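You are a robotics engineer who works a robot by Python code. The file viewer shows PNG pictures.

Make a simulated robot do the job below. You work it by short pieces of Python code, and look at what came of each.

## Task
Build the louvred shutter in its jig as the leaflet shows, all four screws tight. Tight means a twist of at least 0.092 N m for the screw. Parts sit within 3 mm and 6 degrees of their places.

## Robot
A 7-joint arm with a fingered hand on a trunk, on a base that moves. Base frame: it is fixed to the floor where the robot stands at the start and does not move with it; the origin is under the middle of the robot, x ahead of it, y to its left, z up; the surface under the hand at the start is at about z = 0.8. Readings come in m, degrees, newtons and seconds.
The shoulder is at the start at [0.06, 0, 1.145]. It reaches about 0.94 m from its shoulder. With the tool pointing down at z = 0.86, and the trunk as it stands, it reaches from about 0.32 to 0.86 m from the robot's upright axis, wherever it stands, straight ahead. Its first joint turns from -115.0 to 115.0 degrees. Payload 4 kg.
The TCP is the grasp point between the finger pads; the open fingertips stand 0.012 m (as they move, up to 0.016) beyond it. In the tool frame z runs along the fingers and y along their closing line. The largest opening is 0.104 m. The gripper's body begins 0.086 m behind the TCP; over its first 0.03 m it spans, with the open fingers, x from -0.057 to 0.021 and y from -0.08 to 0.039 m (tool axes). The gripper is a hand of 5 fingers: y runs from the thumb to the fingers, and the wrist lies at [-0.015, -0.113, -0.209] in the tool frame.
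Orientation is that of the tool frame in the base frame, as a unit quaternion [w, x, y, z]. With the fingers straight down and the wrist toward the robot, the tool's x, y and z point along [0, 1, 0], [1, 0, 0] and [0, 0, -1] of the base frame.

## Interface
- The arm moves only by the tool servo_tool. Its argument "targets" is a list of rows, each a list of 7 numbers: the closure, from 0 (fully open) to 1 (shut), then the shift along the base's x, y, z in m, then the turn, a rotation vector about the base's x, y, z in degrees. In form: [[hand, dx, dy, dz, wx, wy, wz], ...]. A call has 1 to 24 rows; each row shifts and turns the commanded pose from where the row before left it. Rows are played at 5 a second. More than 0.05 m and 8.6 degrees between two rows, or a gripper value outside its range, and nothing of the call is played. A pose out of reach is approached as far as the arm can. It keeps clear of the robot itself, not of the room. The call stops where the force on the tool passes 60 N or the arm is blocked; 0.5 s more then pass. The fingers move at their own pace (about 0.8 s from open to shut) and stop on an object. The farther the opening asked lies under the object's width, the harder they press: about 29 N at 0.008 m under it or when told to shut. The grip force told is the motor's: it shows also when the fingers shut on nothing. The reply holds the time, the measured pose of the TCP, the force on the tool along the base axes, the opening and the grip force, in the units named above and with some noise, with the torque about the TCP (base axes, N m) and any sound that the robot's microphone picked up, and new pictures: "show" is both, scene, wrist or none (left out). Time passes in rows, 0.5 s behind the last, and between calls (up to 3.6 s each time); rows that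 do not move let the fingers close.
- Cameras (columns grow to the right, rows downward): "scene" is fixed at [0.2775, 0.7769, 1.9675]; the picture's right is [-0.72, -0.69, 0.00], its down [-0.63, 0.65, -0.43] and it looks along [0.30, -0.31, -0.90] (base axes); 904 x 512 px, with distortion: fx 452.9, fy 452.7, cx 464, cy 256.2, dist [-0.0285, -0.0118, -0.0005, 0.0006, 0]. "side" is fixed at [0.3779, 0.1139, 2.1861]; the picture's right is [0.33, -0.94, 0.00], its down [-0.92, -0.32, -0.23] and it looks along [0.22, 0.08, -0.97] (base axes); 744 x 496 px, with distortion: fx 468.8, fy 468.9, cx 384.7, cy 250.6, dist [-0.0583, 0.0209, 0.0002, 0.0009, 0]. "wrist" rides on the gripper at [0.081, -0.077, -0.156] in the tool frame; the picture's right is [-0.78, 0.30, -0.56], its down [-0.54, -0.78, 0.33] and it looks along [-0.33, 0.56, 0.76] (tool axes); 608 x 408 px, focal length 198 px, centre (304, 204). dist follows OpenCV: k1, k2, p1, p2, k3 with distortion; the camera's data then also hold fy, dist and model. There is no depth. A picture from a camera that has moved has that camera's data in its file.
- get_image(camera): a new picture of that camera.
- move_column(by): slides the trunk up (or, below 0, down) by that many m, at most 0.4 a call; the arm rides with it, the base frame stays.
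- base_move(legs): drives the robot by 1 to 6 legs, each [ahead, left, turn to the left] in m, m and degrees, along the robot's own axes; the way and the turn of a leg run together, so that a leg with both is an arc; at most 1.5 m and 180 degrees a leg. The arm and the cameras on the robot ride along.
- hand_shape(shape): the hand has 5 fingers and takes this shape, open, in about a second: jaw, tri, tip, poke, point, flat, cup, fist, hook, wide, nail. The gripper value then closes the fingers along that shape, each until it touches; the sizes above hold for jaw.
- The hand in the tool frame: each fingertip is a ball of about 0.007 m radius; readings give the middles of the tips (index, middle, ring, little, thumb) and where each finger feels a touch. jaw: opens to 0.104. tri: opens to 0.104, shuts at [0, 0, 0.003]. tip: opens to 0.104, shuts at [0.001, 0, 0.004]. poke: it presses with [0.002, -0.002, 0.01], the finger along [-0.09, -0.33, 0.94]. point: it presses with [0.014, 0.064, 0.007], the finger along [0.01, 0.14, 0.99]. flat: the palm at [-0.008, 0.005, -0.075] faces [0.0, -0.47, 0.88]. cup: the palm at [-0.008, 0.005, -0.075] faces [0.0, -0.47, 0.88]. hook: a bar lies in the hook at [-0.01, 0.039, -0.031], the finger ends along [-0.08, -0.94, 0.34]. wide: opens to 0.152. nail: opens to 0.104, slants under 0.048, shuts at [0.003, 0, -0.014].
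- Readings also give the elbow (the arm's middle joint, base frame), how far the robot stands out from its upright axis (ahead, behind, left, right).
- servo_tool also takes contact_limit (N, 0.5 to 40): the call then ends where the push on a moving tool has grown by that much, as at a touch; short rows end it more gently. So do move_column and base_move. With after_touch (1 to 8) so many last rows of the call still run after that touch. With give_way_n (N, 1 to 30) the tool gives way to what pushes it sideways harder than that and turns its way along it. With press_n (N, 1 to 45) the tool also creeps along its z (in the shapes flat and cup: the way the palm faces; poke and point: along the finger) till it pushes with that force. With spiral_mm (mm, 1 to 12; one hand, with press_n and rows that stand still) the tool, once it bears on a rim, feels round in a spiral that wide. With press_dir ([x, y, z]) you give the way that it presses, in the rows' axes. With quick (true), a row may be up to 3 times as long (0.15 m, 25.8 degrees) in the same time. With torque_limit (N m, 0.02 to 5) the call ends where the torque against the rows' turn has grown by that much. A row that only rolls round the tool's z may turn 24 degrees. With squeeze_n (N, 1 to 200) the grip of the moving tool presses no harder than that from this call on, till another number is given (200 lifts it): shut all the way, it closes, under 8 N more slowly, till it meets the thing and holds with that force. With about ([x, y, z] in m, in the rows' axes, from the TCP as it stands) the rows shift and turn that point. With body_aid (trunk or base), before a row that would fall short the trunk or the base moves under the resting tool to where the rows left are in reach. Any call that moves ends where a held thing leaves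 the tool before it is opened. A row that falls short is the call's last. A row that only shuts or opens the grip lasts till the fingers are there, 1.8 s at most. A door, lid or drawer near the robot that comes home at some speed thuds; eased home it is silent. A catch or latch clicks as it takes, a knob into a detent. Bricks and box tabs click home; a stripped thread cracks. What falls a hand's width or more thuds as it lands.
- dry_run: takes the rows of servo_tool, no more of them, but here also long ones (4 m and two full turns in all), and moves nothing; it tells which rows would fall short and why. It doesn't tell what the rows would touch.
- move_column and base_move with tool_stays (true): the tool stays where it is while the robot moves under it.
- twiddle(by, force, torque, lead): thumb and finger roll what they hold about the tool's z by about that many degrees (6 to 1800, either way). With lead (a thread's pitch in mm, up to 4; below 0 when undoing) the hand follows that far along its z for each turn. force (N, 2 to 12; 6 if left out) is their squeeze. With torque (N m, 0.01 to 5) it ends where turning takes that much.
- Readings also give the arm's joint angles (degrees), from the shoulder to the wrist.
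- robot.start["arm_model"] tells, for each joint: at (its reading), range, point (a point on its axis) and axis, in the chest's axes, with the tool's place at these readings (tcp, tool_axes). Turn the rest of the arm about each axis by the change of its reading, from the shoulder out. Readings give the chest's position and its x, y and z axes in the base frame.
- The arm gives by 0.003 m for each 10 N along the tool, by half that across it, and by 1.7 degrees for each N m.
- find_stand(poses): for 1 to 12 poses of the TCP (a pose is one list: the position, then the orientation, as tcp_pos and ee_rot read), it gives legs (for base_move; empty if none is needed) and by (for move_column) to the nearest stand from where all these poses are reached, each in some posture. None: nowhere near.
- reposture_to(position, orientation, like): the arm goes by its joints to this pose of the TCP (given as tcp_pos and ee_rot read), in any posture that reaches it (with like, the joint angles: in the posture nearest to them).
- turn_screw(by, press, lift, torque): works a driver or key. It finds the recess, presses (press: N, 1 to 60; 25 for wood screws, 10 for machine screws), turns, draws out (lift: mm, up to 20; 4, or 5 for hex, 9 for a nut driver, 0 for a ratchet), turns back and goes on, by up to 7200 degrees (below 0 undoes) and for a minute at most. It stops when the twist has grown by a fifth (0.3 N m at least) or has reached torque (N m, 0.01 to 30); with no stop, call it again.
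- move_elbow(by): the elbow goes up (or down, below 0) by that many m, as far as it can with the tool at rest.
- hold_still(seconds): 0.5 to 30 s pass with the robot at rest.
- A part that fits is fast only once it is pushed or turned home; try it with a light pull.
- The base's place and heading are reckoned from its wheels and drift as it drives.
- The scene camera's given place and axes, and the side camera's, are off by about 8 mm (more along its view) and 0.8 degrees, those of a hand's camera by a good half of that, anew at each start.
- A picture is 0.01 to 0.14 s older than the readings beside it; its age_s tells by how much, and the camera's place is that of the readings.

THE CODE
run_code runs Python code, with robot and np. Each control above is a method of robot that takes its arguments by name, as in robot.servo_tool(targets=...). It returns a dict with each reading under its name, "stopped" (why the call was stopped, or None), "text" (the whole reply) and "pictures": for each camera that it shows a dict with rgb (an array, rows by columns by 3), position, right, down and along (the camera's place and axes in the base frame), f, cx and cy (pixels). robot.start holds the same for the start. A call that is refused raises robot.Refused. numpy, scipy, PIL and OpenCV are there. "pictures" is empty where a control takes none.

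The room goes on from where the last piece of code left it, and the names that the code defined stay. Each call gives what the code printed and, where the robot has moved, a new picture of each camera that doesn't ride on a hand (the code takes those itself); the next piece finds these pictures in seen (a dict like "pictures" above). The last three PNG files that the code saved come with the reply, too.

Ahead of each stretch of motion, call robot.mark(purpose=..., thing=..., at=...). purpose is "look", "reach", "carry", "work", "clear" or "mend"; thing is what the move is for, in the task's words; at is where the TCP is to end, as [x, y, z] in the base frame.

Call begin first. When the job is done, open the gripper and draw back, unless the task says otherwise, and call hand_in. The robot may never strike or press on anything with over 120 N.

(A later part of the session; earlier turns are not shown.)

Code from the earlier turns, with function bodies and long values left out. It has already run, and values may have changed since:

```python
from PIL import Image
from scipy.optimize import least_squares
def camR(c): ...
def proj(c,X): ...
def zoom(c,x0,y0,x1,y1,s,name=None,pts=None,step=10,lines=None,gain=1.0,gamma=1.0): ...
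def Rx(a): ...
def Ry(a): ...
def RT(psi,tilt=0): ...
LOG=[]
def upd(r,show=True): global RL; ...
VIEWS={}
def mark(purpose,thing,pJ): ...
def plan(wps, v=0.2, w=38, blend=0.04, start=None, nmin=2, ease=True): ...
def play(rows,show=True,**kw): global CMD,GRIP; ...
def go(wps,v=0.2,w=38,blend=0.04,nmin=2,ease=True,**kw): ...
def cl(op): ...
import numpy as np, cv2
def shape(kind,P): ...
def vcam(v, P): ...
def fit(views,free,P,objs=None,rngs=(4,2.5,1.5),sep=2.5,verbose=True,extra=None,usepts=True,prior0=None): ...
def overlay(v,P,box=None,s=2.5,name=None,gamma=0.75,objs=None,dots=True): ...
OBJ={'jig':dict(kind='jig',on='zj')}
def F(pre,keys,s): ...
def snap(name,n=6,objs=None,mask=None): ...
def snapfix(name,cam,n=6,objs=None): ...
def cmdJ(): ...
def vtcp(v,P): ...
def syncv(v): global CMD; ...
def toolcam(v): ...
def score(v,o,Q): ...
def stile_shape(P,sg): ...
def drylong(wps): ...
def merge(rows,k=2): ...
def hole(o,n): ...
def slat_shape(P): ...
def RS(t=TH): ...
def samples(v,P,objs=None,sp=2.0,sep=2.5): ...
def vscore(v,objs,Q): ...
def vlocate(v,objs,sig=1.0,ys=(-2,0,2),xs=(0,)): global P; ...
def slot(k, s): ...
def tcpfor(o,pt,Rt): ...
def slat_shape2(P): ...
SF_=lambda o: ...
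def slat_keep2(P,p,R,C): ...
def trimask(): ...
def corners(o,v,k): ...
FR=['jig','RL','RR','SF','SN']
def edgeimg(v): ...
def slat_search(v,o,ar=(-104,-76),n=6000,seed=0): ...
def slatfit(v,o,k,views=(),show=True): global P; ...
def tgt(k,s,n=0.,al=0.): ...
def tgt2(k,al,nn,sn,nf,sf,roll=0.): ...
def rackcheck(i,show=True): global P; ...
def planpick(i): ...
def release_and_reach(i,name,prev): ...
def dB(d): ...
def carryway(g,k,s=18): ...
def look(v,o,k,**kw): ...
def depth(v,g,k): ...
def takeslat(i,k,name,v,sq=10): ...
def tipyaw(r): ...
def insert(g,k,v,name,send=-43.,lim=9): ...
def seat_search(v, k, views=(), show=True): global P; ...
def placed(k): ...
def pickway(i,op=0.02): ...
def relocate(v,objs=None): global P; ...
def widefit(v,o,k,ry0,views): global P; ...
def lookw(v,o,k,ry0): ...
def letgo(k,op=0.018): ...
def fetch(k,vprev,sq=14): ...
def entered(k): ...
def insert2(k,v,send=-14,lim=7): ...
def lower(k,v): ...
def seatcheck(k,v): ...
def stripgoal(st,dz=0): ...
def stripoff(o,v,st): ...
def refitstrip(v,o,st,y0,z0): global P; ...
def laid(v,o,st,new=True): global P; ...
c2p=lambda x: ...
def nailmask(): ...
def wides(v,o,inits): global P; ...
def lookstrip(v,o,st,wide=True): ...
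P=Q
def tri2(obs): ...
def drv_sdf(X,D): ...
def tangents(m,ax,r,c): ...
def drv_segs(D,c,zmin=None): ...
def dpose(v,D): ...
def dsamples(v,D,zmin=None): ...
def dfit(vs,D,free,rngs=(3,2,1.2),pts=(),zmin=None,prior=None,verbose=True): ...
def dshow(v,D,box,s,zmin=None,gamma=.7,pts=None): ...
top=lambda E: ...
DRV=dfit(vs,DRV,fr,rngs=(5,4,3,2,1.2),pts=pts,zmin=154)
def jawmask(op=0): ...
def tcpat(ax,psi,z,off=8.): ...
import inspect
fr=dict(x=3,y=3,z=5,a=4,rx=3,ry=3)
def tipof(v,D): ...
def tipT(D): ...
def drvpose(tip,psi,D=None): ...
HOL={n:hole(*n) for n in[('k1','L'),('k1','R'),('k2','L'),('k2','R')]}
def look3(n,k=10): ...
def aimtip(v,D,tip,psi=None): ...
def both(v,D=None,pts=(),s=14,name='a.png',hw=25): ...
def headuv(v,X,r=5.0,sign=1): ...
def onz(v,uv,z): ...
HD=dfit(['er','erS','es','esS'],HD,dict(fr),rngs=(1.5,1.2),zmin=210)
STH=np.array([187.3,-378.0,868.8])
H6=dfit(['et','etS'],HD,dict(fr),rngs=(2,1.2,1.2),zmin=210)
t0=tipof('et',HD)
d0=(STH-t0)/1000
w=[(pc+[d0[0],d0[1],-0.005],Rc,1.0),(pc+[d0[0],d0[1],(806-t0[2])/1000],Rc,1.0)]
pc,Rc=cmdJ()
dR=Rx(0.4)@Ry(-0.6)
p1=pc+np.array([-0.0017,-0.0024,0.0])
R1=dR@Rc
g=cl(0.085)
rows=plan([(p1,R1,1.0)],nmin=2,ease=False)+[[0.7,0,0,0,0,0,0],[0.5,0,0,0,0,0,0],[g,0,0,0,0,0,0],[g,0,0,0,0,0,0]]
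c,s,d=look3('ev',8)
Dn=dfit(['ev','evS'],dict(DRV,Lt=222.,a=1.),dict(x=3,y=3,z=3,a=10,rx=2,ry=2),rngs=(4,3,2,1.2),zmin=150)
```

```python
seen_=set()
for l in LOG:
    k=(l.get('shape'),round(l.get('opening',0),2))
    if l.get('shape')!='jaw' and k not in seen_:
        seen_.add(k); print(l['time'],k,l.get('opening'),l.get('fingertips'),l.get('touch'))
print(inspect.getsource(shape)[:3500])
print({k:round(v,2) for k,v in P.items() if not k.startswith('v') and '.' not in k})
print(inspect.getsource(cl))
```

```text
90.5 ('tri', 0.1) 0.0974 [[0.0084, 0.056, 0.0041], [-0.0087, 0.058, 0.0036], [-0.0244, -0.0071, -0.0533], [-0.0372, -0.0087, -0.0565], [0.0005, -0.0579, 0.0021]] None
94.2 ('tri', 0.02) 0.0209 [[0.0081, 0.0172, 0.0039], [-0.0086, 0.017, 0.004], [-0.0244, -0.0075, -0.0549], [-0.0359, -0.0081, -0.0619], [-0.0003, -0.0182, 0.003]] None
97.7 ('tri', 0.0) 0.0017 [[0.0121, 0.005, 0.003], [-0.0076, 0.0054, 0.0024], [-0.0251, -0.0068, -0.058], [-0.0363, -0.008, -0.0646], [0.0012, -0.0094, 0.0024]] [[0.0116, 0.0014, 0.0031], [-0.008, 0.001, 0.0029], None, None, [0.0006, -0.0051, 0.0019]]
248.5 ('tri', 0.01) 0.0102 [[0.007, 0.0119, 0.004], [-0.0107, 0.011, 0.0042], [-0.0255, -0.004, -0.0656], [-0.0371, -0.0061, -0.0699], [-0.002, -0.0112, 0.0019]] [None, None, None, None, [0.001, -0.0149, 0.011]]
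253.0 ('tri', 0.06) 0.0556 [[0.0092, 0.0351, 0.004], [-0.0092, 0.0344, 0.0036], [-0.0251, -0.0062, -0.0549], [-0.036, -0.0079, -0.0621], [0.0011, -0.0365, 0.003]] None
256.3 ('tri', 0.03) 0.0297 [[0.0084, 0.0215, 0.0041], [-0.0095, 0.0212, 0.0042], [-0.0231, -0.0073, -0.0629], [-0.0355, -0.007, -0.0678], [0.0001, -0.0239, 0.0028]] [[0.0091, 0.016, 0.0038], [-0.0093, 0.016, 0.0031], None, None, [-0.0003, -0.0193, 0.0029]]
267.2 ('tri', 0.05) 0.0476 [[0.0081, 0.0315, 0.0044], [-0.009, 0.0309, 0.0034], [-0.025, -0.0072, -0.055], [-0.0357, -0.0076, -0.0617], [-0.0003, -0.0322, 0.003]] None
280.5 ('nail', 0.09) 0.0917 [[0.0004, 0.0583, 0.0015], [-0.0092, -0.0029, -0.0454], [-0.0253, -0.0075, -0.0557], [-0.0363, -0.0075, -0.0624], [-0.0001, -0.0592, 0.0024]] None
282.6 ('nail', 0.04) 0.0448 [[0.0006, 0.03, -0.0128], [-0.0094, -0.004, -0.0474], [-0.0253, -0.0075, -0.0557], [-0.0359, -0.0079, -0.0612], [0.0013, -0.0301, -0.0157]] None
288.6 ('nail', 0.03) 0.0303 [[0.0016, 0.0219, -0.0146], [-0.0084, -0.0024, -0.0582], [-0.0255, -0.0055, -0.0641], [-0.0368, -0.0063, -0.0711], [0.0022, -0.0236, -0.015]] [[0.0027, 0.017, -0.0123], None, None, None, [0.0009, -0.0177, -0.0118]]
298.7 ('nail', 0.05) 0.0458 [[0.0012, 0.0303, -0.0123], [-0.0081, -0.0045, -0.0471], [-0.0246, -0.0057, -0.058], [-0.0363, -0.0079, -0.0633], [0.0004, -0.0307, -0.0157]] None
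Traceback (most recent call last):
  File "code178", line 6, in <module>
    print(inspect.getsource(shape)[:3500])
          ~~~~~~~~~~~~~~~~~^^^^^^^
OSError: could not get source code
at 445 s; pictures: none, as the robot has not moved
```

```python
print({k:round(v,2) for k,v in P.items() if not k.startswith('v') and (k.split('.')[0] not in OBJ)})
print({o:OBJ[o] for o in OBJ})
print(hole('SF','L'),hole('SF','R'),hole('SN','L'),hole('SN','R'))
res=[]
for v,c in VIEWS.items():
    if c.get('cam') in('S','D'): continue
    ob=c.get('objs',[])
    try: cc=vcam(v,P)
    except Exception: continue
    for n,(o,e) in enumerate([('SF','L'),('SF','R'),('SN','L'),('SN','R')]):
        X=hole(o,e); kk='k1' if o=='SF' else 'k2'
        st='stile' if (o in ob and kk not in ob) else ('rail' if o not in ob else 'strip')
        if st=='rail': X=X-[0,0,20]
        q=(X-cc['position'])@camR(cc).T
        if q[2]<20: continue
        u=proj(cc,X[None])[0]
        if 15<u[0]<593 and 15<u[1]<393 and (c.get('mask') is None or c['mask'][int(u[1]),int(u[0])]==0): res.append((st,round(np.linalg.norm(q)),v,o+e,u))
ims=[]
for st in('rail','stile','strip'):
    L=sorted([x for x in res if x[0]==st],key=lambda x:x[1]); print(st,[(x[1],x[2],x[3]) for x in L[:8]])
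    ims.append(np.hstack([zoom(VIEWS[x[2]],x[4][0]-35,x[4][1]-35,x[4][0]+36,x[4][1]+36,5,step=50,gamma=.8)[:350,:350] for x in L[:4]]))
Image.fromarray(np.vstack(ims)).save('a.png')
```

```text
{'zt': 799.35, 'zj': 810.6, 'gh': 8.36, 'jw': 142.71, 'jl': 225.22, 'hy': 175.3, 'hx': 97.75, 'gg': 19.5, 'gw': 10.83, 'gl': 60.17, 'sx': 131.06, 'sl': 15.69, 'jsx': 132.3, 'jsy': 110.15, 'rL': 260.26, 'rW': 35.83, 'rH': 34.75, 'rN': 36.28, 'rD': 16.79, 'sL': 420.09, 'sW': 35.21, 'sH': 34.6, 'sN': 36.54, 'sD': 17.3, 'cL': 389.91, 'cW': 34.71, 'cH': 6.83, 'lL': 175.05, 'lT': 5.94, 'lW': 36.02, 'bW': 30.0, 'bL': 134.0, 'bH': 18.0, 'tW': 70.0, 'tL': 196.0, 'tH': 60.0, '0.x': 566.51, '0.y': 256.47, '0.a': -8.22, 'A.x': 567.71, 'A.y': 263.61, 'A.a': -7.88, 'S.x': 3.39, 'S.y': -0.11, 'S.z': 0.53, 'S.rx': -0.08, 'S.ry': 1.35, 'S.rz': -0.62, 'D.x': 3.74, 'D.y': -2.83, 'D.z': -5.48, 'D.rx': 0.3, 'D.ry': -0.32, 'D.rz': -0.17, 'w.x': -2.74, 'w.y': -5.68, 'w.z': 0.16, 'w.rx': 0.29, 'w.ry': 0.27, 'w.rz': 0.2, 'w.f': -0.63, 'w.cx': -0.89, 'w.cy': 0.09, 'qP': 32.01, 'qA': 41.52, 'qY': 1.84, 'qW': 8.62, 'qD': 8.03, 'qL': 9.25, 'qC': 2.0, 'B.x': 563.71, 'B.y': 264.31, 'B.a': -7.64, 'C.x': 561.4, 'C.y': 271.58, 'C.a': -7.23, 'lC': 0.88, 'lH': 1.98}
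{'jig': {'kind': 'jig', 'on': 'zj'}, 'r1': {'kind': 'rail', 'on': 'zt'}, 'r2': {'kind': 'rail', 'on': 'zt'}, 's1': {'kind': 'slatC', 'on': 'zt'}, 's2': {'kind': 'slatC', 'on': 'zt'}, 'c1': {'kind': 'strip', 'on': 'zt'}, 'c2': {'kind': 'strip', 'on': 'zt'}, 'l0': {'kind': 'slatC', 'on': 'zt'}, 'l1': {'kind': 'slatC', 'on': 'zt'}, 'l2': {'kind': 'slatC', 'on': 'zt'}, 'l3': {'kind': 'slatC', 'on': 'zt'}, 'l4': {'kind': 'slatC', 'on': 'zt'}, 'l5': {'kind': 'slatC', 'on': 'zt'}, 'l6': {'kind': 'slatC', 'on': 'zt'}, 'l7': {'kind': 'slatC', 'on': 'zt'}, 'l8': {'kind': 'slatC', 'on': 'zt'}, 'blk': {'kind': 'block', 'on': 'zt'}, 'std': {'kind': 'stand', 'on': 'zt'}, 'r2b': {'kind': 'rail', 'on': 'zt'}, 'h1': {'kind': 'strip', 'on': None, 'held': True}, 'RL': {'kind': 'rail', 'on': 'zj'}, 'r1b': {'kind': 'rail', 'on': 'zt'}, 'h2': {'kind': 'strip', 'on': None, 'held': True}, 'RR': {'kind': 'rail', 'on': 'zj'}, 'h3': {'kind': 'stileF', 'on': None, 'held': True}, 'SF': {'kind': 'stileF', 'on': 'zj'}, 'h4': {'kind': 'stileN', 'on': None, 'held': True}, 'SN': {'kind': 'stileN', 'on': 'zj'}, 'g0': {'kind': 'slatC', 'on': None, 'held': True}, 'g1': {'kind': 'slatC', 'on': None, 'held': True}, 's0': {'kind': 'slatC', 'on': 'zt'}, 'g2': {'kind': 'slatC', 'on': None, 'held': True}, 'g3': {'kind': 'slatC', 'on': None, 'held': True}, 's3': {'kind': 'slatC', 'on': 'zt'}, 'g4': {'kind': 'slatC', 'on': None, 'held': True}, 's4': {'kind': 'slatC', 'on': 'zt'}, 'g5': {'kind': 'slatC', 'on': None, 'held': True}, 's5': {'kind': 'slatC', 'on': 'zt'}, 'g6': {'kind': 'slatC', 'on': None, 'held': True}, 's6': {'kind': 'slatC', 'on': 'zt'}, 'g7': {'kind': 'slatC', 'on': None, 'held': True}, 's7': {'kind': 'slatC', 'on': 'zt'}, 'g8': {'kind': 'slatC', 'on': None, 'held': True}, 's8': {'kind': 'slatC', 'on':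 'zt'}, 'k1': {'kind': 'strip', 'on': 'zt'}, 'k2': {'kind': 'strip', 'on': 'zt'}}
[ 99.00193516 175.56077672 845.61690624] [  97.91554519 -175.0441409   845.61690624] [-97.36274518 176.3016514  845.74959576] [ -98.58485246 -174.30281941  845.74959576]
rail [(188, 'h', 'SNL'), (189, 'n', 'SNR'), (196, 'g', 'SNL'), (205, 'ac', 'SNL'), (207, 'f', 'SNL'), (207, 'm', 'SNR'), (211, 'v', 'SFL'), (222, 'ab', 'SNL')]
stile [(57, 'u5', 'SNR'), (69, 'w5', 'SNR'), (77, 'v5', 'SNR'), (78, 't5', 'SNR'), (94, 'u6', 'SNR'), (105, 't6', 'SNR'), (105, 'v6', 'SNR'), (111, 'q5', 'SNR')]
strip [(169, 'df', 'SFR'), (169, 'df2', 'SFR'), (201, 'dm', 'SNL'), (209, 'cg', 'SFL'), (328, 'ef', 'SFR'), (328, 'em', 'SNR'), (328, 'en', 'SNR'), (328, 'eq', 'SNR')]
at 445 s; pictures: a.png
```

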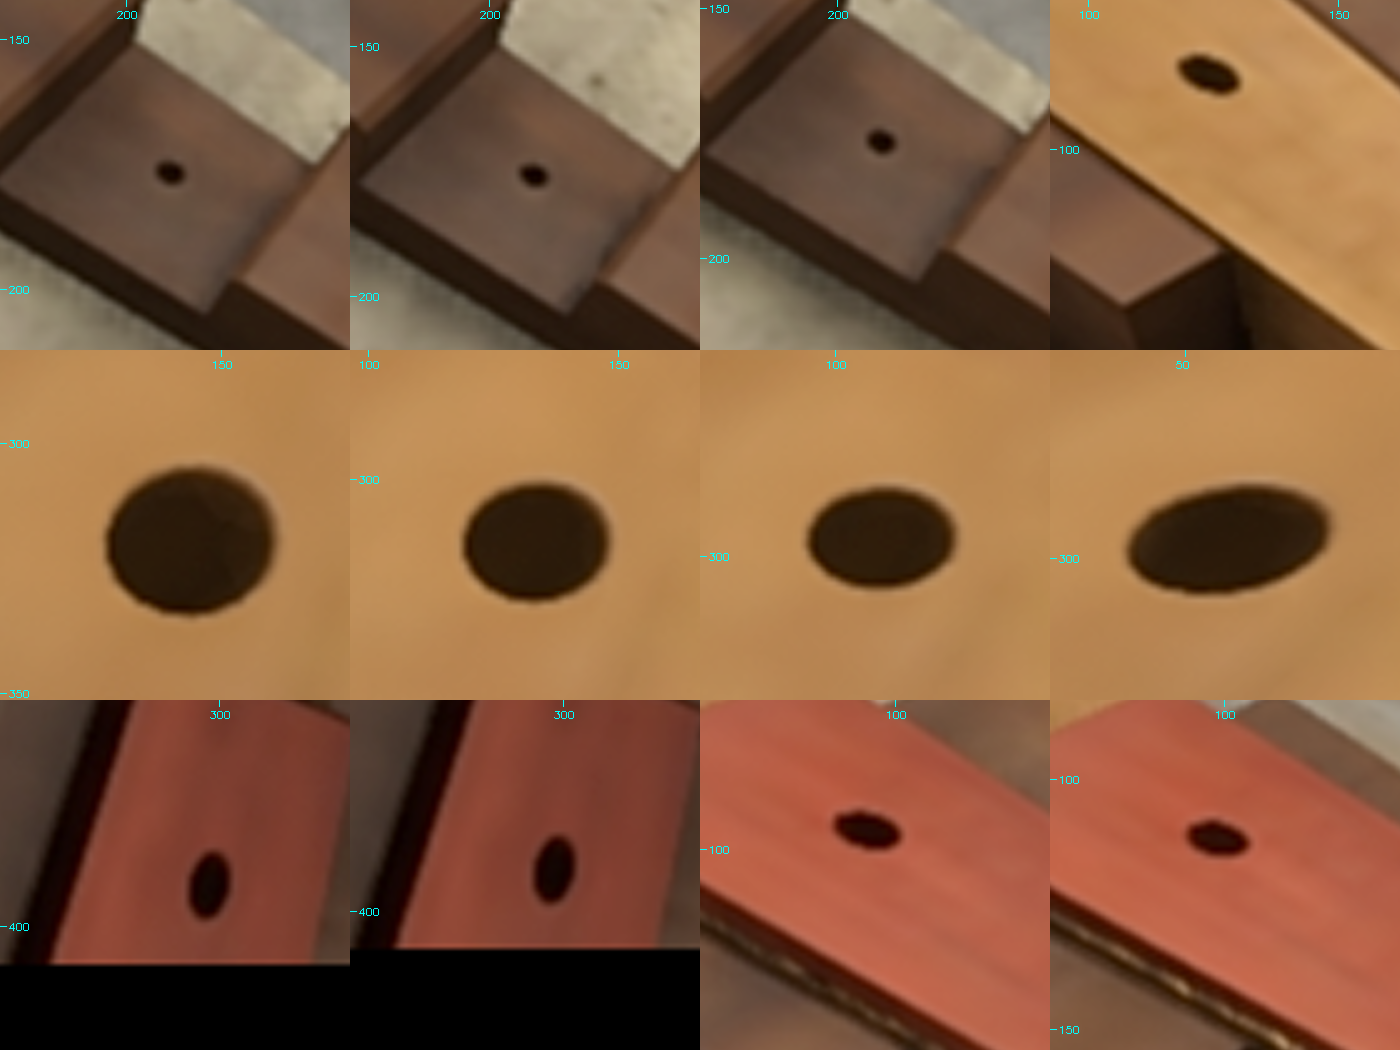

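```python
syncv('ev')
SCR=[np.array(x) for x in[(-113.4,-282.6,839.8),(-112.3,-320.2,839.8),(-112.4,-354.6,839.8),(-112.4,-389.2,839.8)]]
pc,Rc=cmdJ()
w=[(pc+[0,0,0.10],RT(1),None),(np.array([0.10,-0.378,1.055]),RT(0),None),(np.array([-0.1124,-0.390,0.905]),RT(0),None)]
chk=[x[:2] for x in w]+[(np.array([-0.1124,-0.390,0.84]),RT(0)),(np.array([-0.1124,-0.390,0.92]),RT(0))]
for n,h in HOL.items(): chk+=[((h+[0,0,60])/1000,RT(0)),((h+[0,0,12])/1000,RT(0)),((h+[0,0,60])/1000,RT(0))]
t=drylong(chk)['text']; print(t[:400])
if t.startswith('every'):
    mark('clear','electric driver',w[0][0])
    rows=plan(w,v=0.2,blend=0.02)
    mark('reach','first screw',w[-1][0])
    r=play(rows)
    r=upd(robot.hand_shape(shape='tip')); GRIP=0.0; print(r['fingertips'])
    c=snap('fa',8); Image.fromarray(zoom(c,0,0,608,408,2,step=50,gamma=.8)).save('a.png')
```

```text
seen-cmd [-1.97  0.   -2.35] [-0.04  0.27  0.1 ]
every row is in reach
fingertips at the last pose, as now bent (base frame): [[0.492, 0.109, 0.911], [0.49, 0.093, 0.911], [0.488, 0.076, 0.915], [0.484, 0.062, 0.929], [0.392, 0.116, 0.911]]
t 447.6 stop None p [0.4011, -0.1011, 0.906] F [-1.0, -0.6, 0.4] T [0.0, 0.01, 0.0] op 0.0855 gf 0.0 q [59.9, 44.8, -4.3, 98.7, -111.8, -38.9, 61.0]
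   {"joints allow a turn about the tool's z of": [250.0, -290.0]}
   J [-112.1 -390.6  906.5] rot(z,y,x) [ 0.06 -0.47 -0.17] true-cmd [ 0.3 -0.6  1.5] [-0.17 -0.47  0.06]
t 448.5 stop None p [0.4012, -0.1012, 0.9063] F [0.2, -0.7, 0.0] T [0.0, 0.0, -0.03] op 0.0975 gf 0.1 q [59.8, 44.8, -4.3, 98.6, -111.9, -38.9, 61.2]
[[0.0007, 0.0591, 0.002], [-0.0093, -0.0046, -0.0426], [-0.0246, -0.0071, -0.0527], [-0.0366, -0.0085, -0.0573], [0.0007, -0.0592, 0.0013]]
at 453 s; pictures: scene, side, a.png
```

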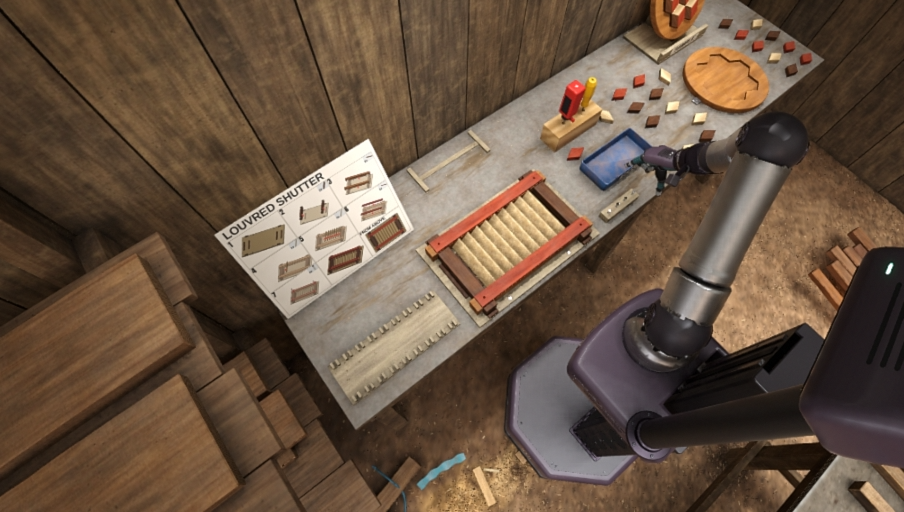

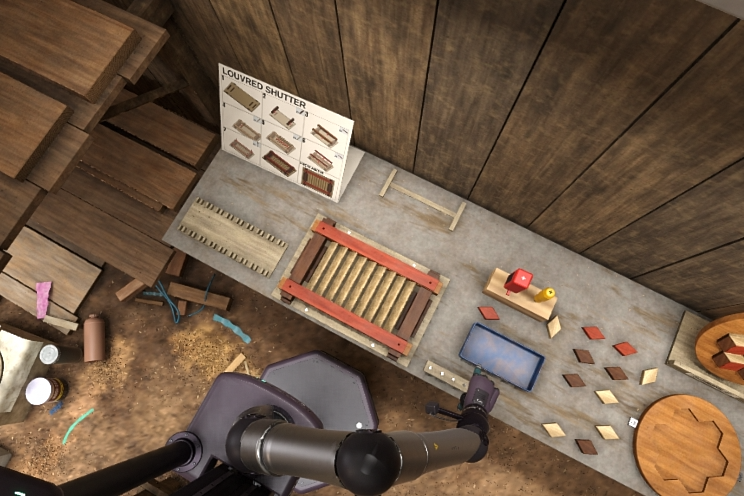

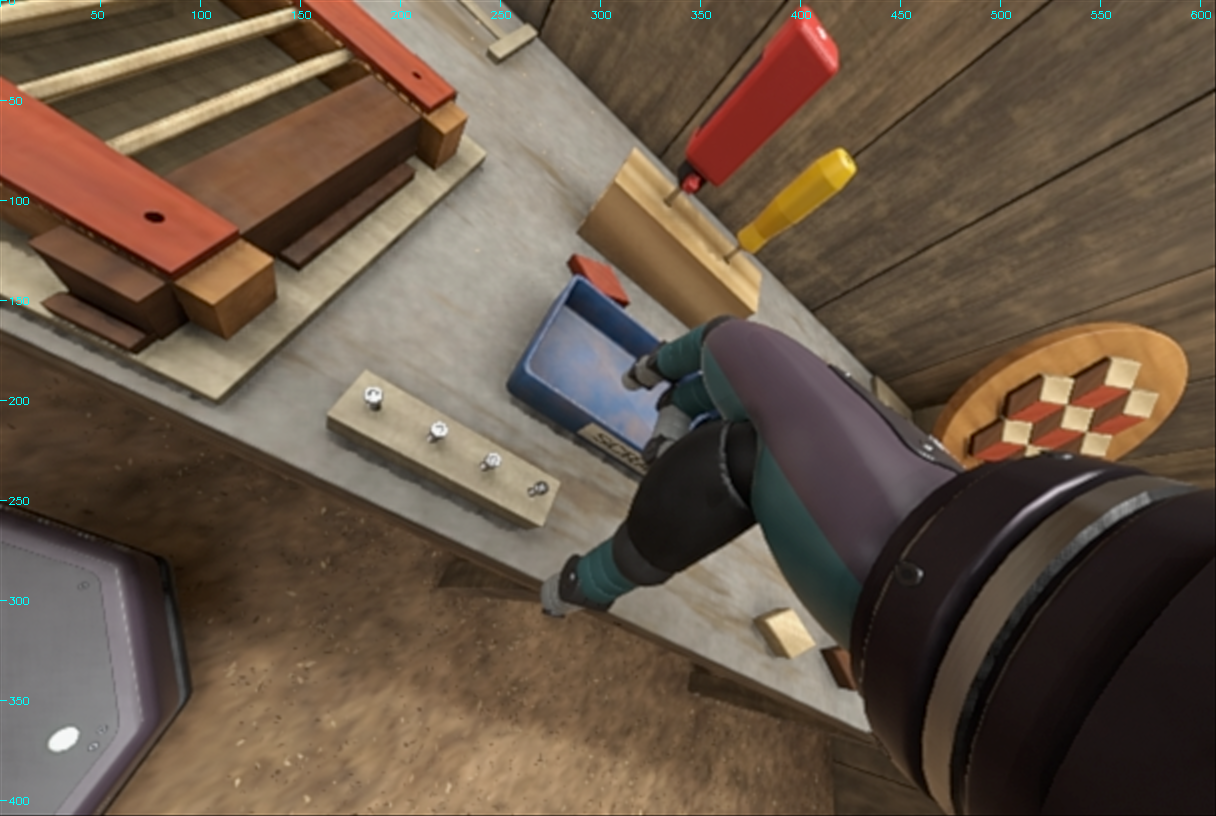

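```python
c=snap('fa',16); relocate('fa',FR+['k1','k2']); print(vtcp('fa',P)[0])
cw=vcam('fa',P)
Image.fromarray(zoom(c,165,180,290,270,11,step=10,pts=proj(cw,np.array(SCR+[[-112.3,y,817.4] for y in(-284.7,-319.5,-354.5,-389.3)])))).save('a.png')
Image.fromarray(zoom(c,165,180,290,270,11,step=10)).save('b.png')
```

```text
[(626, [-2.3, 1.3, -1.4]), (625, [-2.3, 1.3, -1.3]), (626, [-2.3, 1.3, -1.4]), (622, [-2.3, 1.3, -1.3]), (491, [1.0, 2.2, -2.8])]
   view off [-2.28  1.28 -1.38 -0.03  0.01  0.06]
[-114.32317565 -389.51250988  905.42824004]
at 464 s; pictures: a.png, b.png
```

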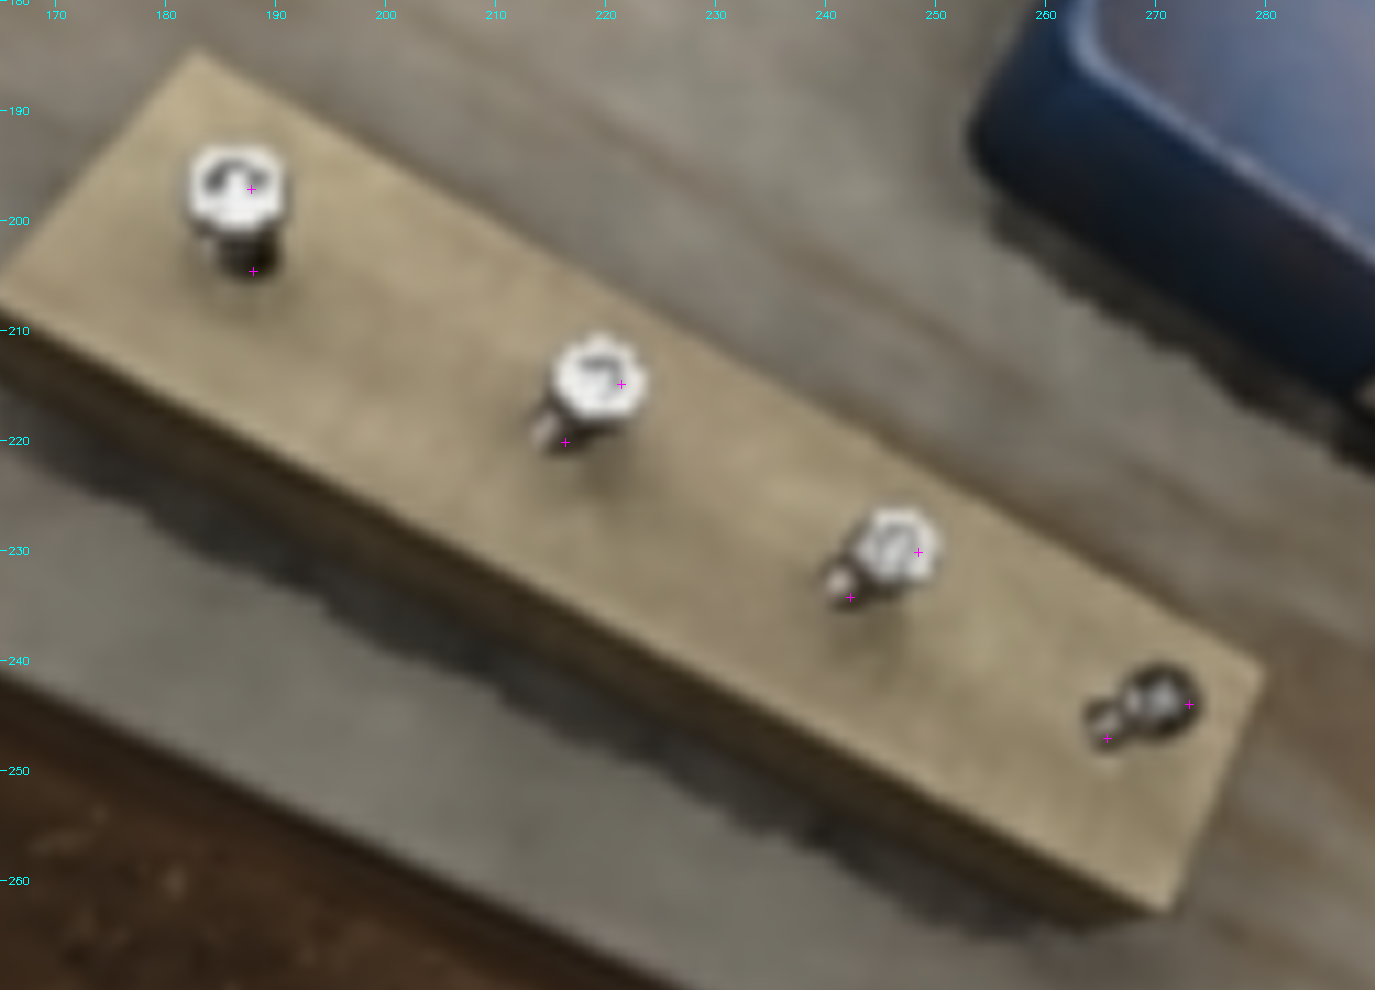

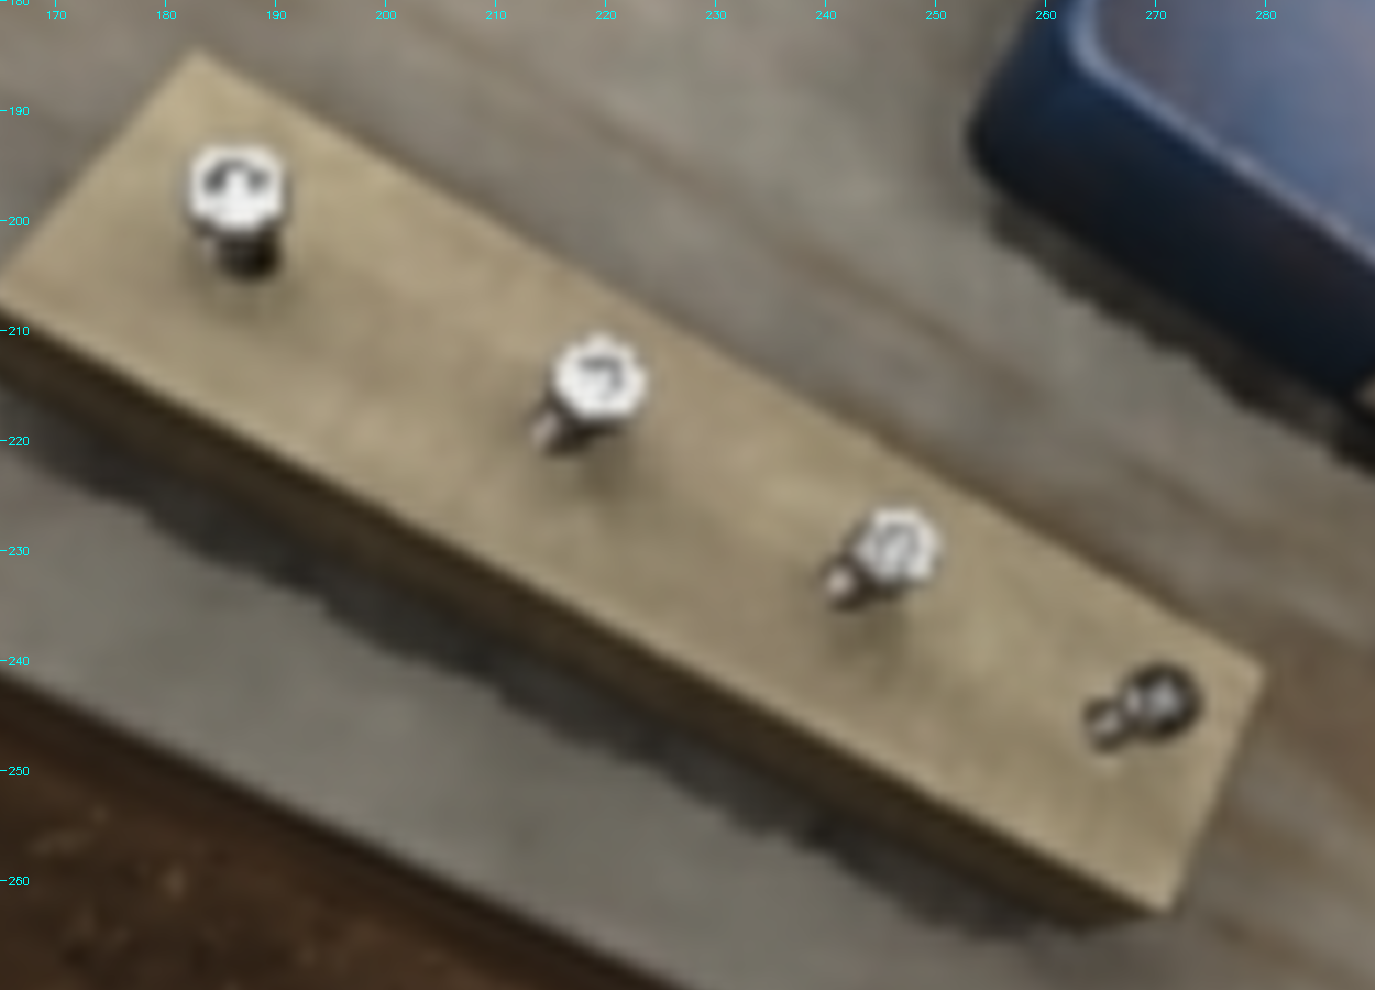

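```python
s=snapfix('faS','scene',4); d=snapfix('faD','side',4)
Dn2=dfit(['faS','faD'],Dn,dict(x=2,y=2,z=1,a=10,rx=1,ry=1),rngs=(3,2,1.2),zmin=150)
vs=['ek','eo','ei','fa']
fre={**F('blk','x y',2),**F('blk','a',1),'bW':1.,'bL':1.5,'bH':1.}
for v in vs: fre.update({**F('v'+v,'x y z',1.0),**F('v'+v,'rx ry rz',.08)})
Q=fit(vs,fre,dict(P),objs=FR+['k1','k2','blk'],rngs=(2.5,1.5,1.2),sep=2.0,verbose=False,prior0={k:0 for k in fre if k.startswith('v')})
print({k:round(Q[k],2) for k in fre})
overlay('fa',Q,(150,170,300,280),8,'a.png',objs=['blk'])
```

```text
{'faS': (80, 0.27), 'faD': (64, 0.17)}
x=183.30(0.23)  y=-378.80(0.20)  z=1024.42(0.29)  a=1.47(0.39)  rx=0.23(0.14)  ry=-1.36(0.17)
(views, free, P, objs=None, rngs=(4, 2.5, 1.5), sep=2.5, verbose=True, extra=None, usepts=True, prior0=None)
{'blk.x': -111.76, 'blk.y': -337.26, 'blk.a': 0.02, 'bW': 32.78, 'bL': 134.07, 'bH': 18.92, 'vek.x': -0.1, 'vek.y': 0.85, 'vek.z': -1.44, 'vek.rx': -0.03, 'vek.ry': 0.02, 'vek.rz': 0.1, 'veo.x': -1.52, 'veo.y': 0.75, 'veo.z': 0.05, 'veo.rx': 0.06, 'veo.ry': 0.08, 'veo.rz': 0.12, 'vei.x': -1.26, 'vei.y': 0.43, 'vei.z': -0.42, 'vei.rx': 0.03, 'vei.ry': 0.09, 'vei.rz': 0.1, 'vfa.x': -2.41, 'vfa.y': 1.18, 'vfa.z': -1.33, 'vfa.rx': 0.0, 'vfa.ry': 0.02, 'vfa.rz': 0.03}
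at 470 s; pictures: a.png
```

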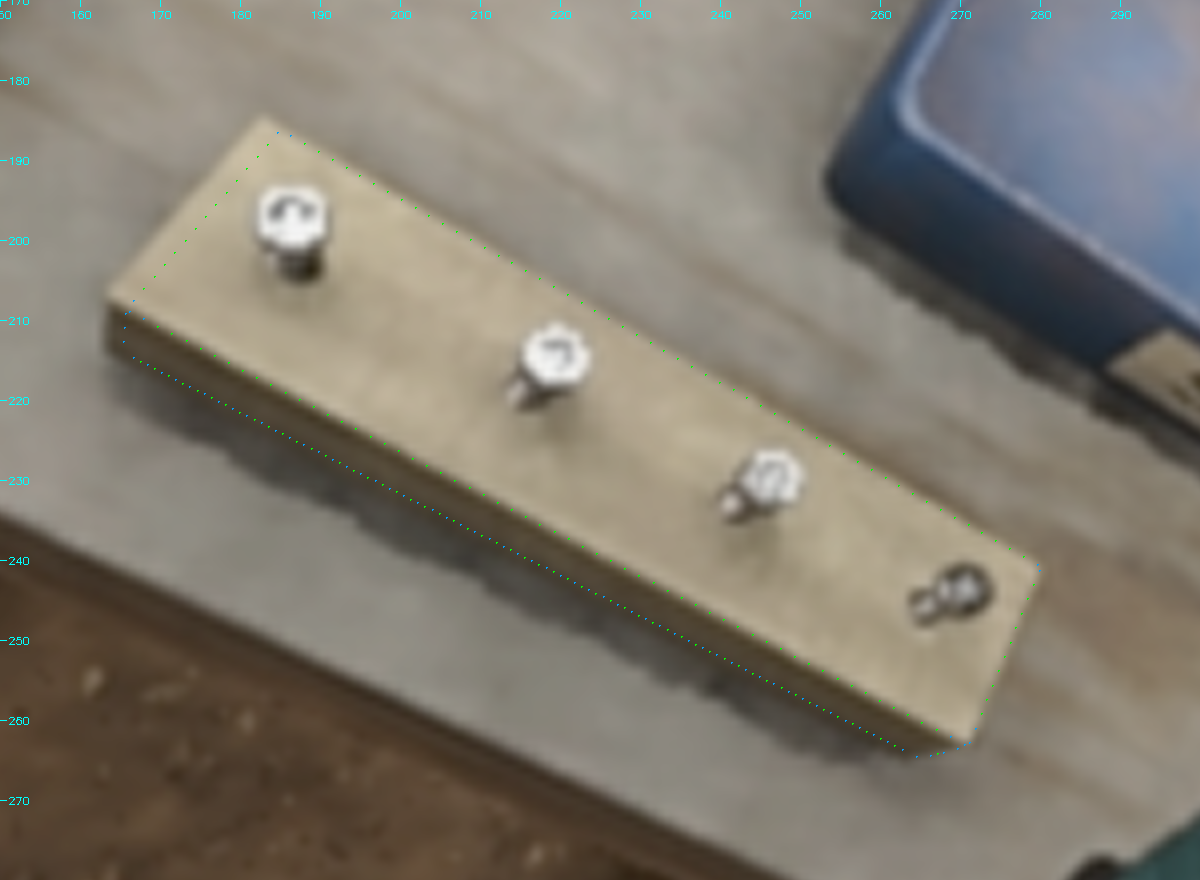

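```python
Q['bL']=137; Q['blk.y']=-336
Q=fit(vs,dict(fre,bL=3.,bW=2.,bH=2.),Q,objs=FR+['k1','k2','blk'],rngs=(2.5,1.5,1.2),sep=2.0,verbose=False,prior0={k:0 for k in fre if k.startswith('v')})
print({k:round(Q[k],2) for k in fre}); P=Q
man={1:(219.5,214.4),2:(246.6,229.6),3:(270.5,243.8)}
for i in(1,2,3):
    obs=[('fa',man[i])]+[(v,headuv(v,SCR[i])[0]) for v in('ek','eo','ei')]
    print(i,tri2(obs))
print(onz('fa',(186.5,197.0),836.))
print([np.round(onz('fa',u,P['zt']+P['bH']),1) for u in[(187.3,202.6),(215.7,218.5),(241.6,232.7),(265.5,245.7)]])
overlay('fa',P,(150,170,300,280),8,'a.png',objs=['blk'])
```

```text
{'blk.x': -112.69, 'blk.y': -335.55, 'blk.a': -0.01, 'bW': 32.62, 'bL': 135.39, 'bH': 21.9, 'vek.x': -0.19, 'vek.y': 0.89, 'vek.z': -1.41, 'vek.rx': -0.04, 'vek.ry': 0.02, 'vek.rz': 0.08, 'veo.x': -1.54, 'veo.y': 0.75, 'veo.z': 0.06, 'veo.rx': 0.06, 'veo.ry': 0.08, 'veo.rz': 0.12, 'vei.x': -1.28, 'vei.y': 0.43, 'vei.z': -0.41, 'vei.rx': 0.03, 'vei.ry': 0.09, 'vei.rz': 0.1, 'vfa.x': -2.36, 'vfa.y': 1.17, 'vfa.z': -1.25, 'vfa.rx': -0.01, 'vfa.ry': 0.03, 'vfa.rz': 0.05}
1 (array([-114.6 , -318.2 ,  845.43]), array([ 0.42, -0.37, -0.17,  0.42, -0.13,  0.15, -0.48, -0.16]))
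2 (array([-114.31, -351.83,  844.29]), array([ 0.38, -0.25, -0.35,  0.28, -0.23, -0.03, -0.07, -0.01]))
3 (array([-114.75, -385.29,  844.81]), array([ 0.99, -0.49, -0.8 ,  0.4 , -0.37,  0.05, -0.43, -0.07]))
[-112.56464712 -281.06407095  836.        ]
[array([-112.1, -283.3,  821.3]), array([-112.5, -317.8,  821.3]), array([-112.4, -352.2,  821.3]), array([-112.3, -387.2,  821.3])]
at 470 s; pictures: a.png
```

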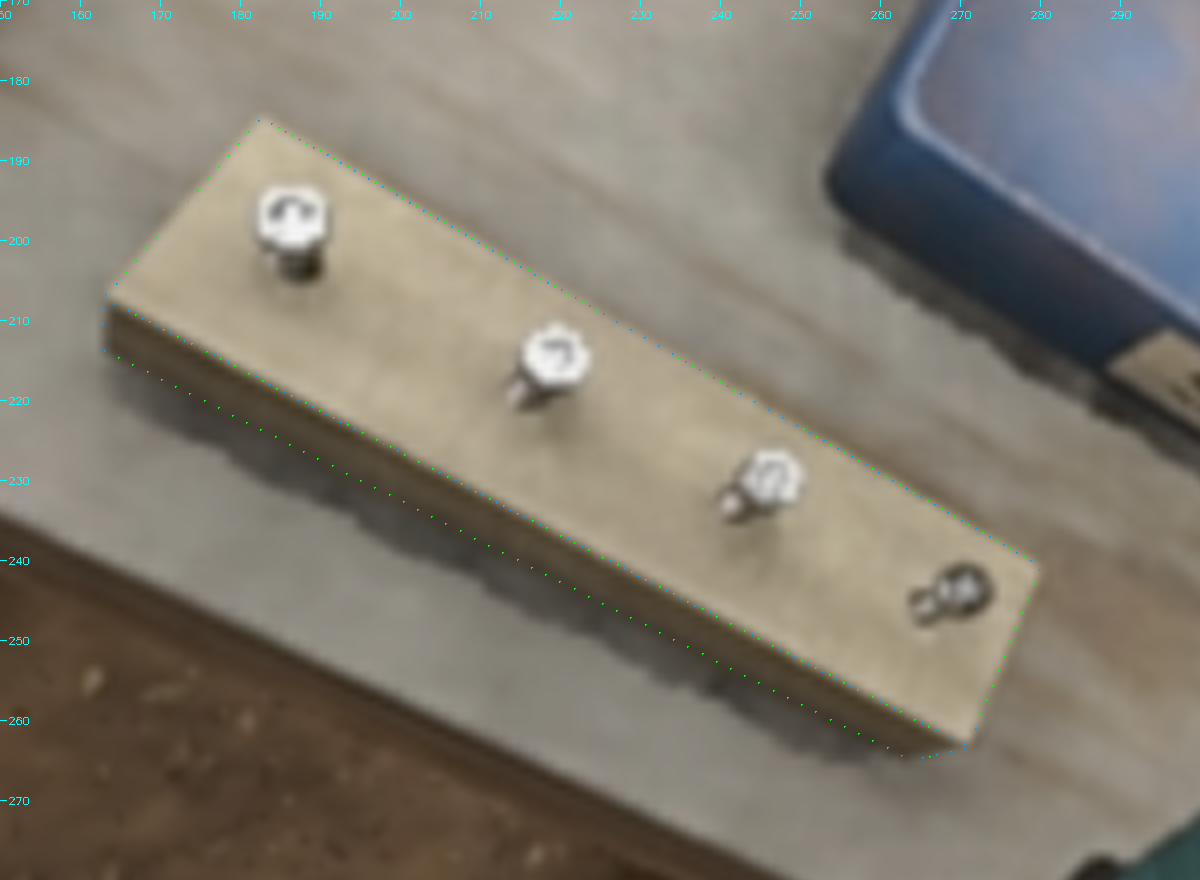

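```python
SCR=[onz('fa',u,838.5) for u in[(186.5,197.0),man[1],man[2],man[3]]]; print(np.round(SCR,1))
syncv('fa')
def pinchpose(h,psi=0,off=(0.8,0,3.6)):
    R=RT(psi); return (np.array(h)-R@np.array(off))/1000,R
p,R=pinchpose(SCR[3]+[0,0,-0.5])
mark('reach','first screw',p)
g=cl(0.026)
r=go([(p+[0,0,0.02],R,g),(p,R,g)],v=0.08,blend=0.005)
print(r['fingertips'])
def tipmask():
    m=np.zeros((408,608),np.uint8)
    cv2.fillPoly(m,[np.array([(285,225),(296,200),(322,172),(350,156),(370,154),(420,175),(480,226),(608,240),(608,408),(425,408),(420,320),(380,268),(330,292),(300,284),(280,268),(278,245)],np.int32)],1); return m
c=snap('fb',8,mask=tipmask()); relocate('fb',FR+['k1','k2','blk']); pt,Rt=vtcp('fb',P); print(pt)
ft=np.array(r['fingertips'])[[0,4]]*1000
cw=vcam('fb',P)
Image.fromarray(zoom(c,255,195,335,275,12,step=10,pts=proj(cw,np.vstack([SCR[3],ft@Rt.T+pt])))).save('a.png')
Image.fromarray(zoom(c,0,0,608,408,2,step=50,gamma=.8)).save('b.png')
```

```text
[[-113.5 -281.4  838.5]
 [-112.5 -318.3  838.5]
 [-112.5 -352.7  838.5]
 [-113.5 -386.5  838.5]]
   seen-cmd [-2.07  0.41  0.51] [-0.16 -0.39  0.07]
t 472.3 stop None p [0.4043, -0.0987, 0.8429] F [0.3, -0.2, -1.3] T [0.01, 0.0, 0.01] op 0.025 gf 0.0 q [62.1, 53.5, -0.7, 96.7, -105.9, -34.3, 52.7]
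   {"joints allow a turn about the tool's z of": [20.0, -290.0]}
   J [-111.4 -388.8  841.7] rot(z,y,x) [-0.51  0.2   0.31] true-cmd [ 2.  -1.4  0.1] [ 0.31  0.2  -0.51]
[[0.0024, 0.0111, 0.0022], [-0.0086, -0.0033, -0.0491], [-0.0247, -0.0073, -0.057], [-0.0358, -0.0078, -0.0629], [0.0014, -0.0129, 0.0007]]
    [(617, [-2.2, 1.5, -0.7]), (620, [-2.2, 1.5, -0.5]), (330, [-1.9, -2.9, -0.9]), (620, [-2.2, 1.5, -0.5]), (440, [1.2, 1.8, -1.0])]
   view off [-2.2   1.55 -0.47 -0.04 -0.13  0.08]
[-113.12780721 -387.21593542  841.45677743]
at 473 s; pictures: scene, side, a.png, b.png
```

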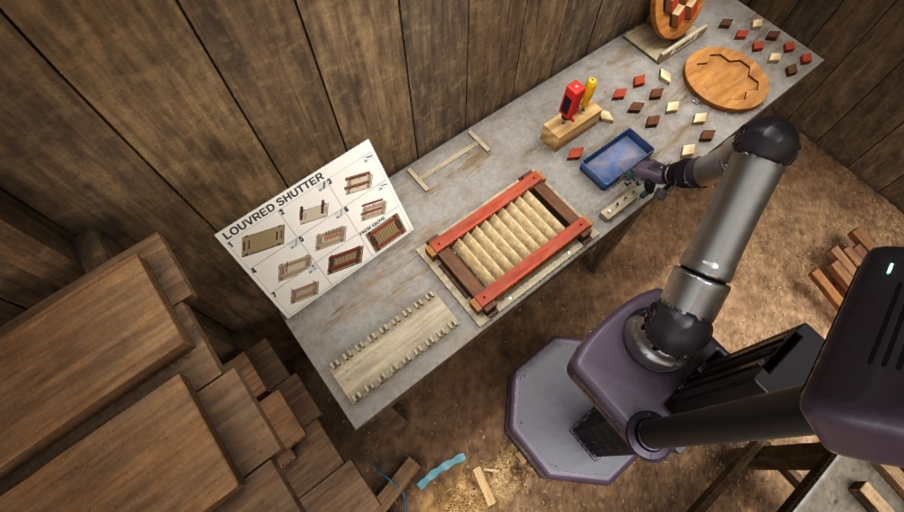

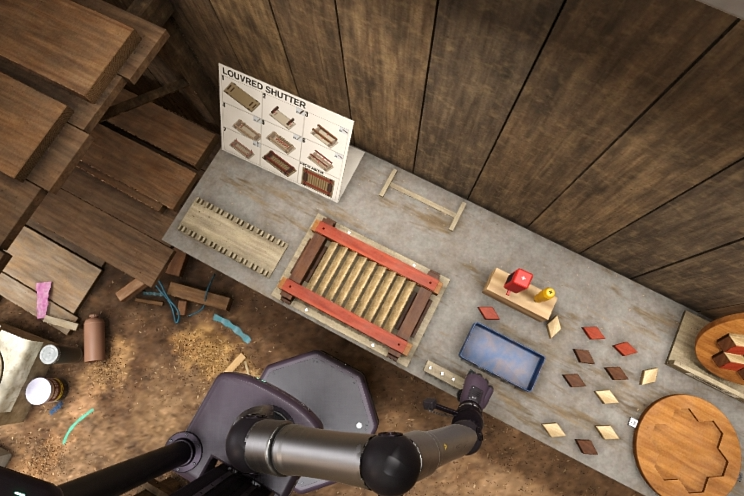

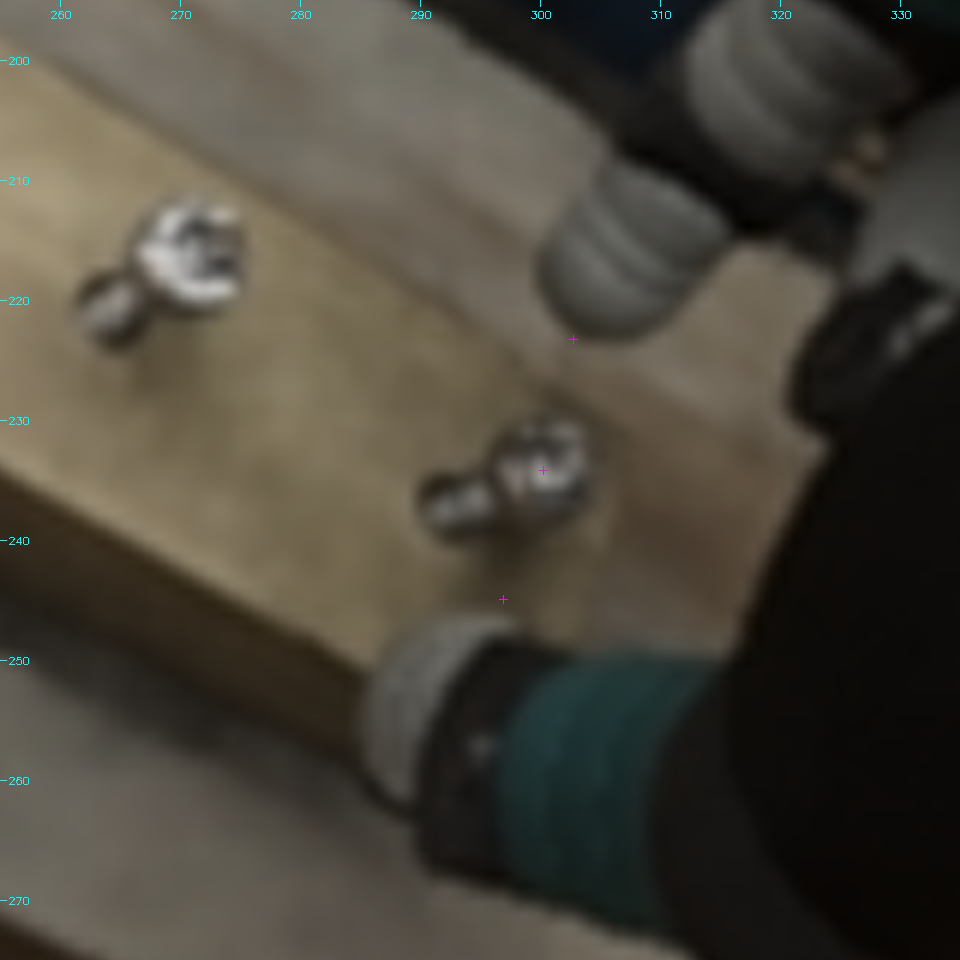

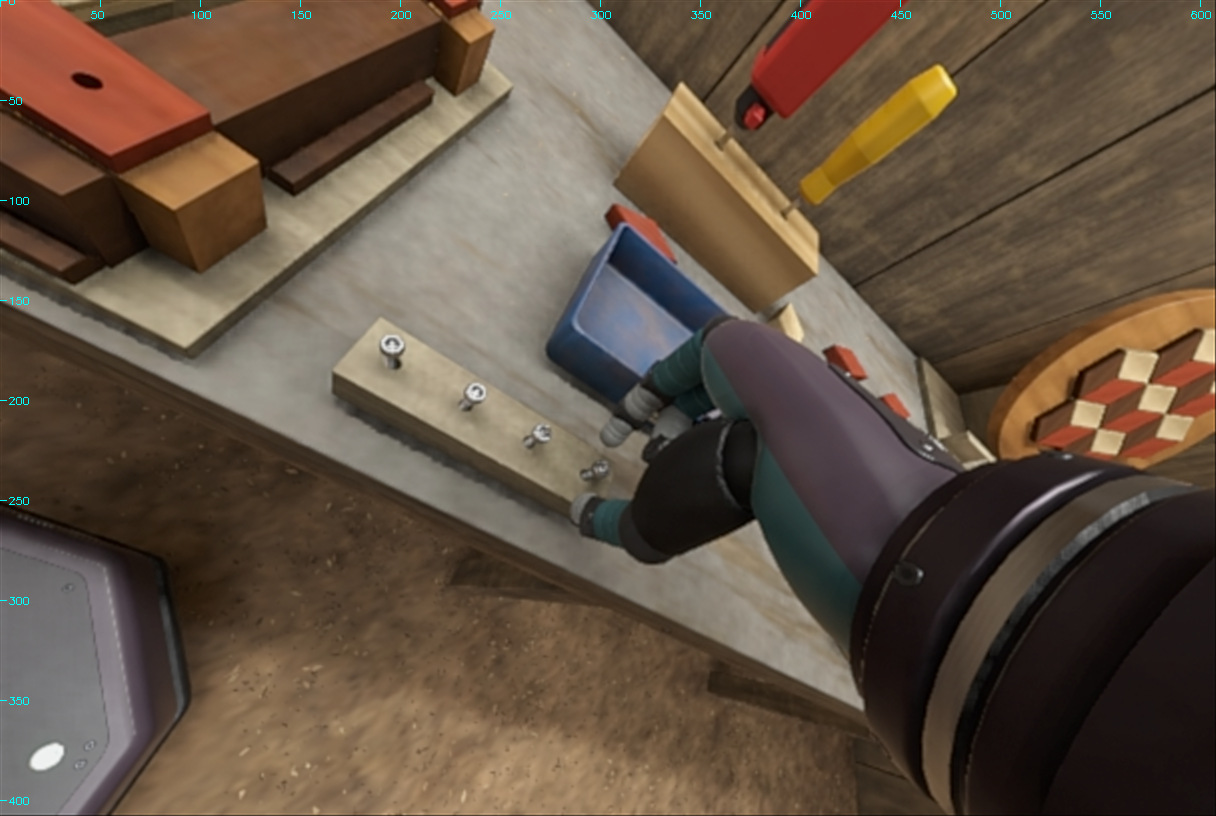

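```python
for i in range(3):
    q=robot.get_image(camera='wrist'); print({k:q.get(k) for k in('time','opening','fingertips','touch')})
print(q['text'][:600])
tc=toolcam('fb')
def ray_tool(uv,z): 
    s=least_squares(lambda x:proj(tc,np.array([[x[0],x[1],z]]))[0]-uv,[0.,0]); return np.round(np.r_[s.x,z],2)
print(ray_tool((305.8,217.3),3.5),ray_tool((292.8,254.0),2.5),ray_tool((300.3,234.2),3.0))
```

```text
{'time': None, 'opening': None, 'fingertips': None, 'touch': None}
{'time': None, 'opening': None, 'fingertips': None, 'touch': None}
{'time': None, 'opening': None, 'fingertips': None, 'touch': None}
taken
[ 0.82 19.84  3.5 ] [  1.38 -21.82   2.5 ] [ 0.6  -0.37  3.  ]
at 473 s; pictures: none, as the robot has not moved
```

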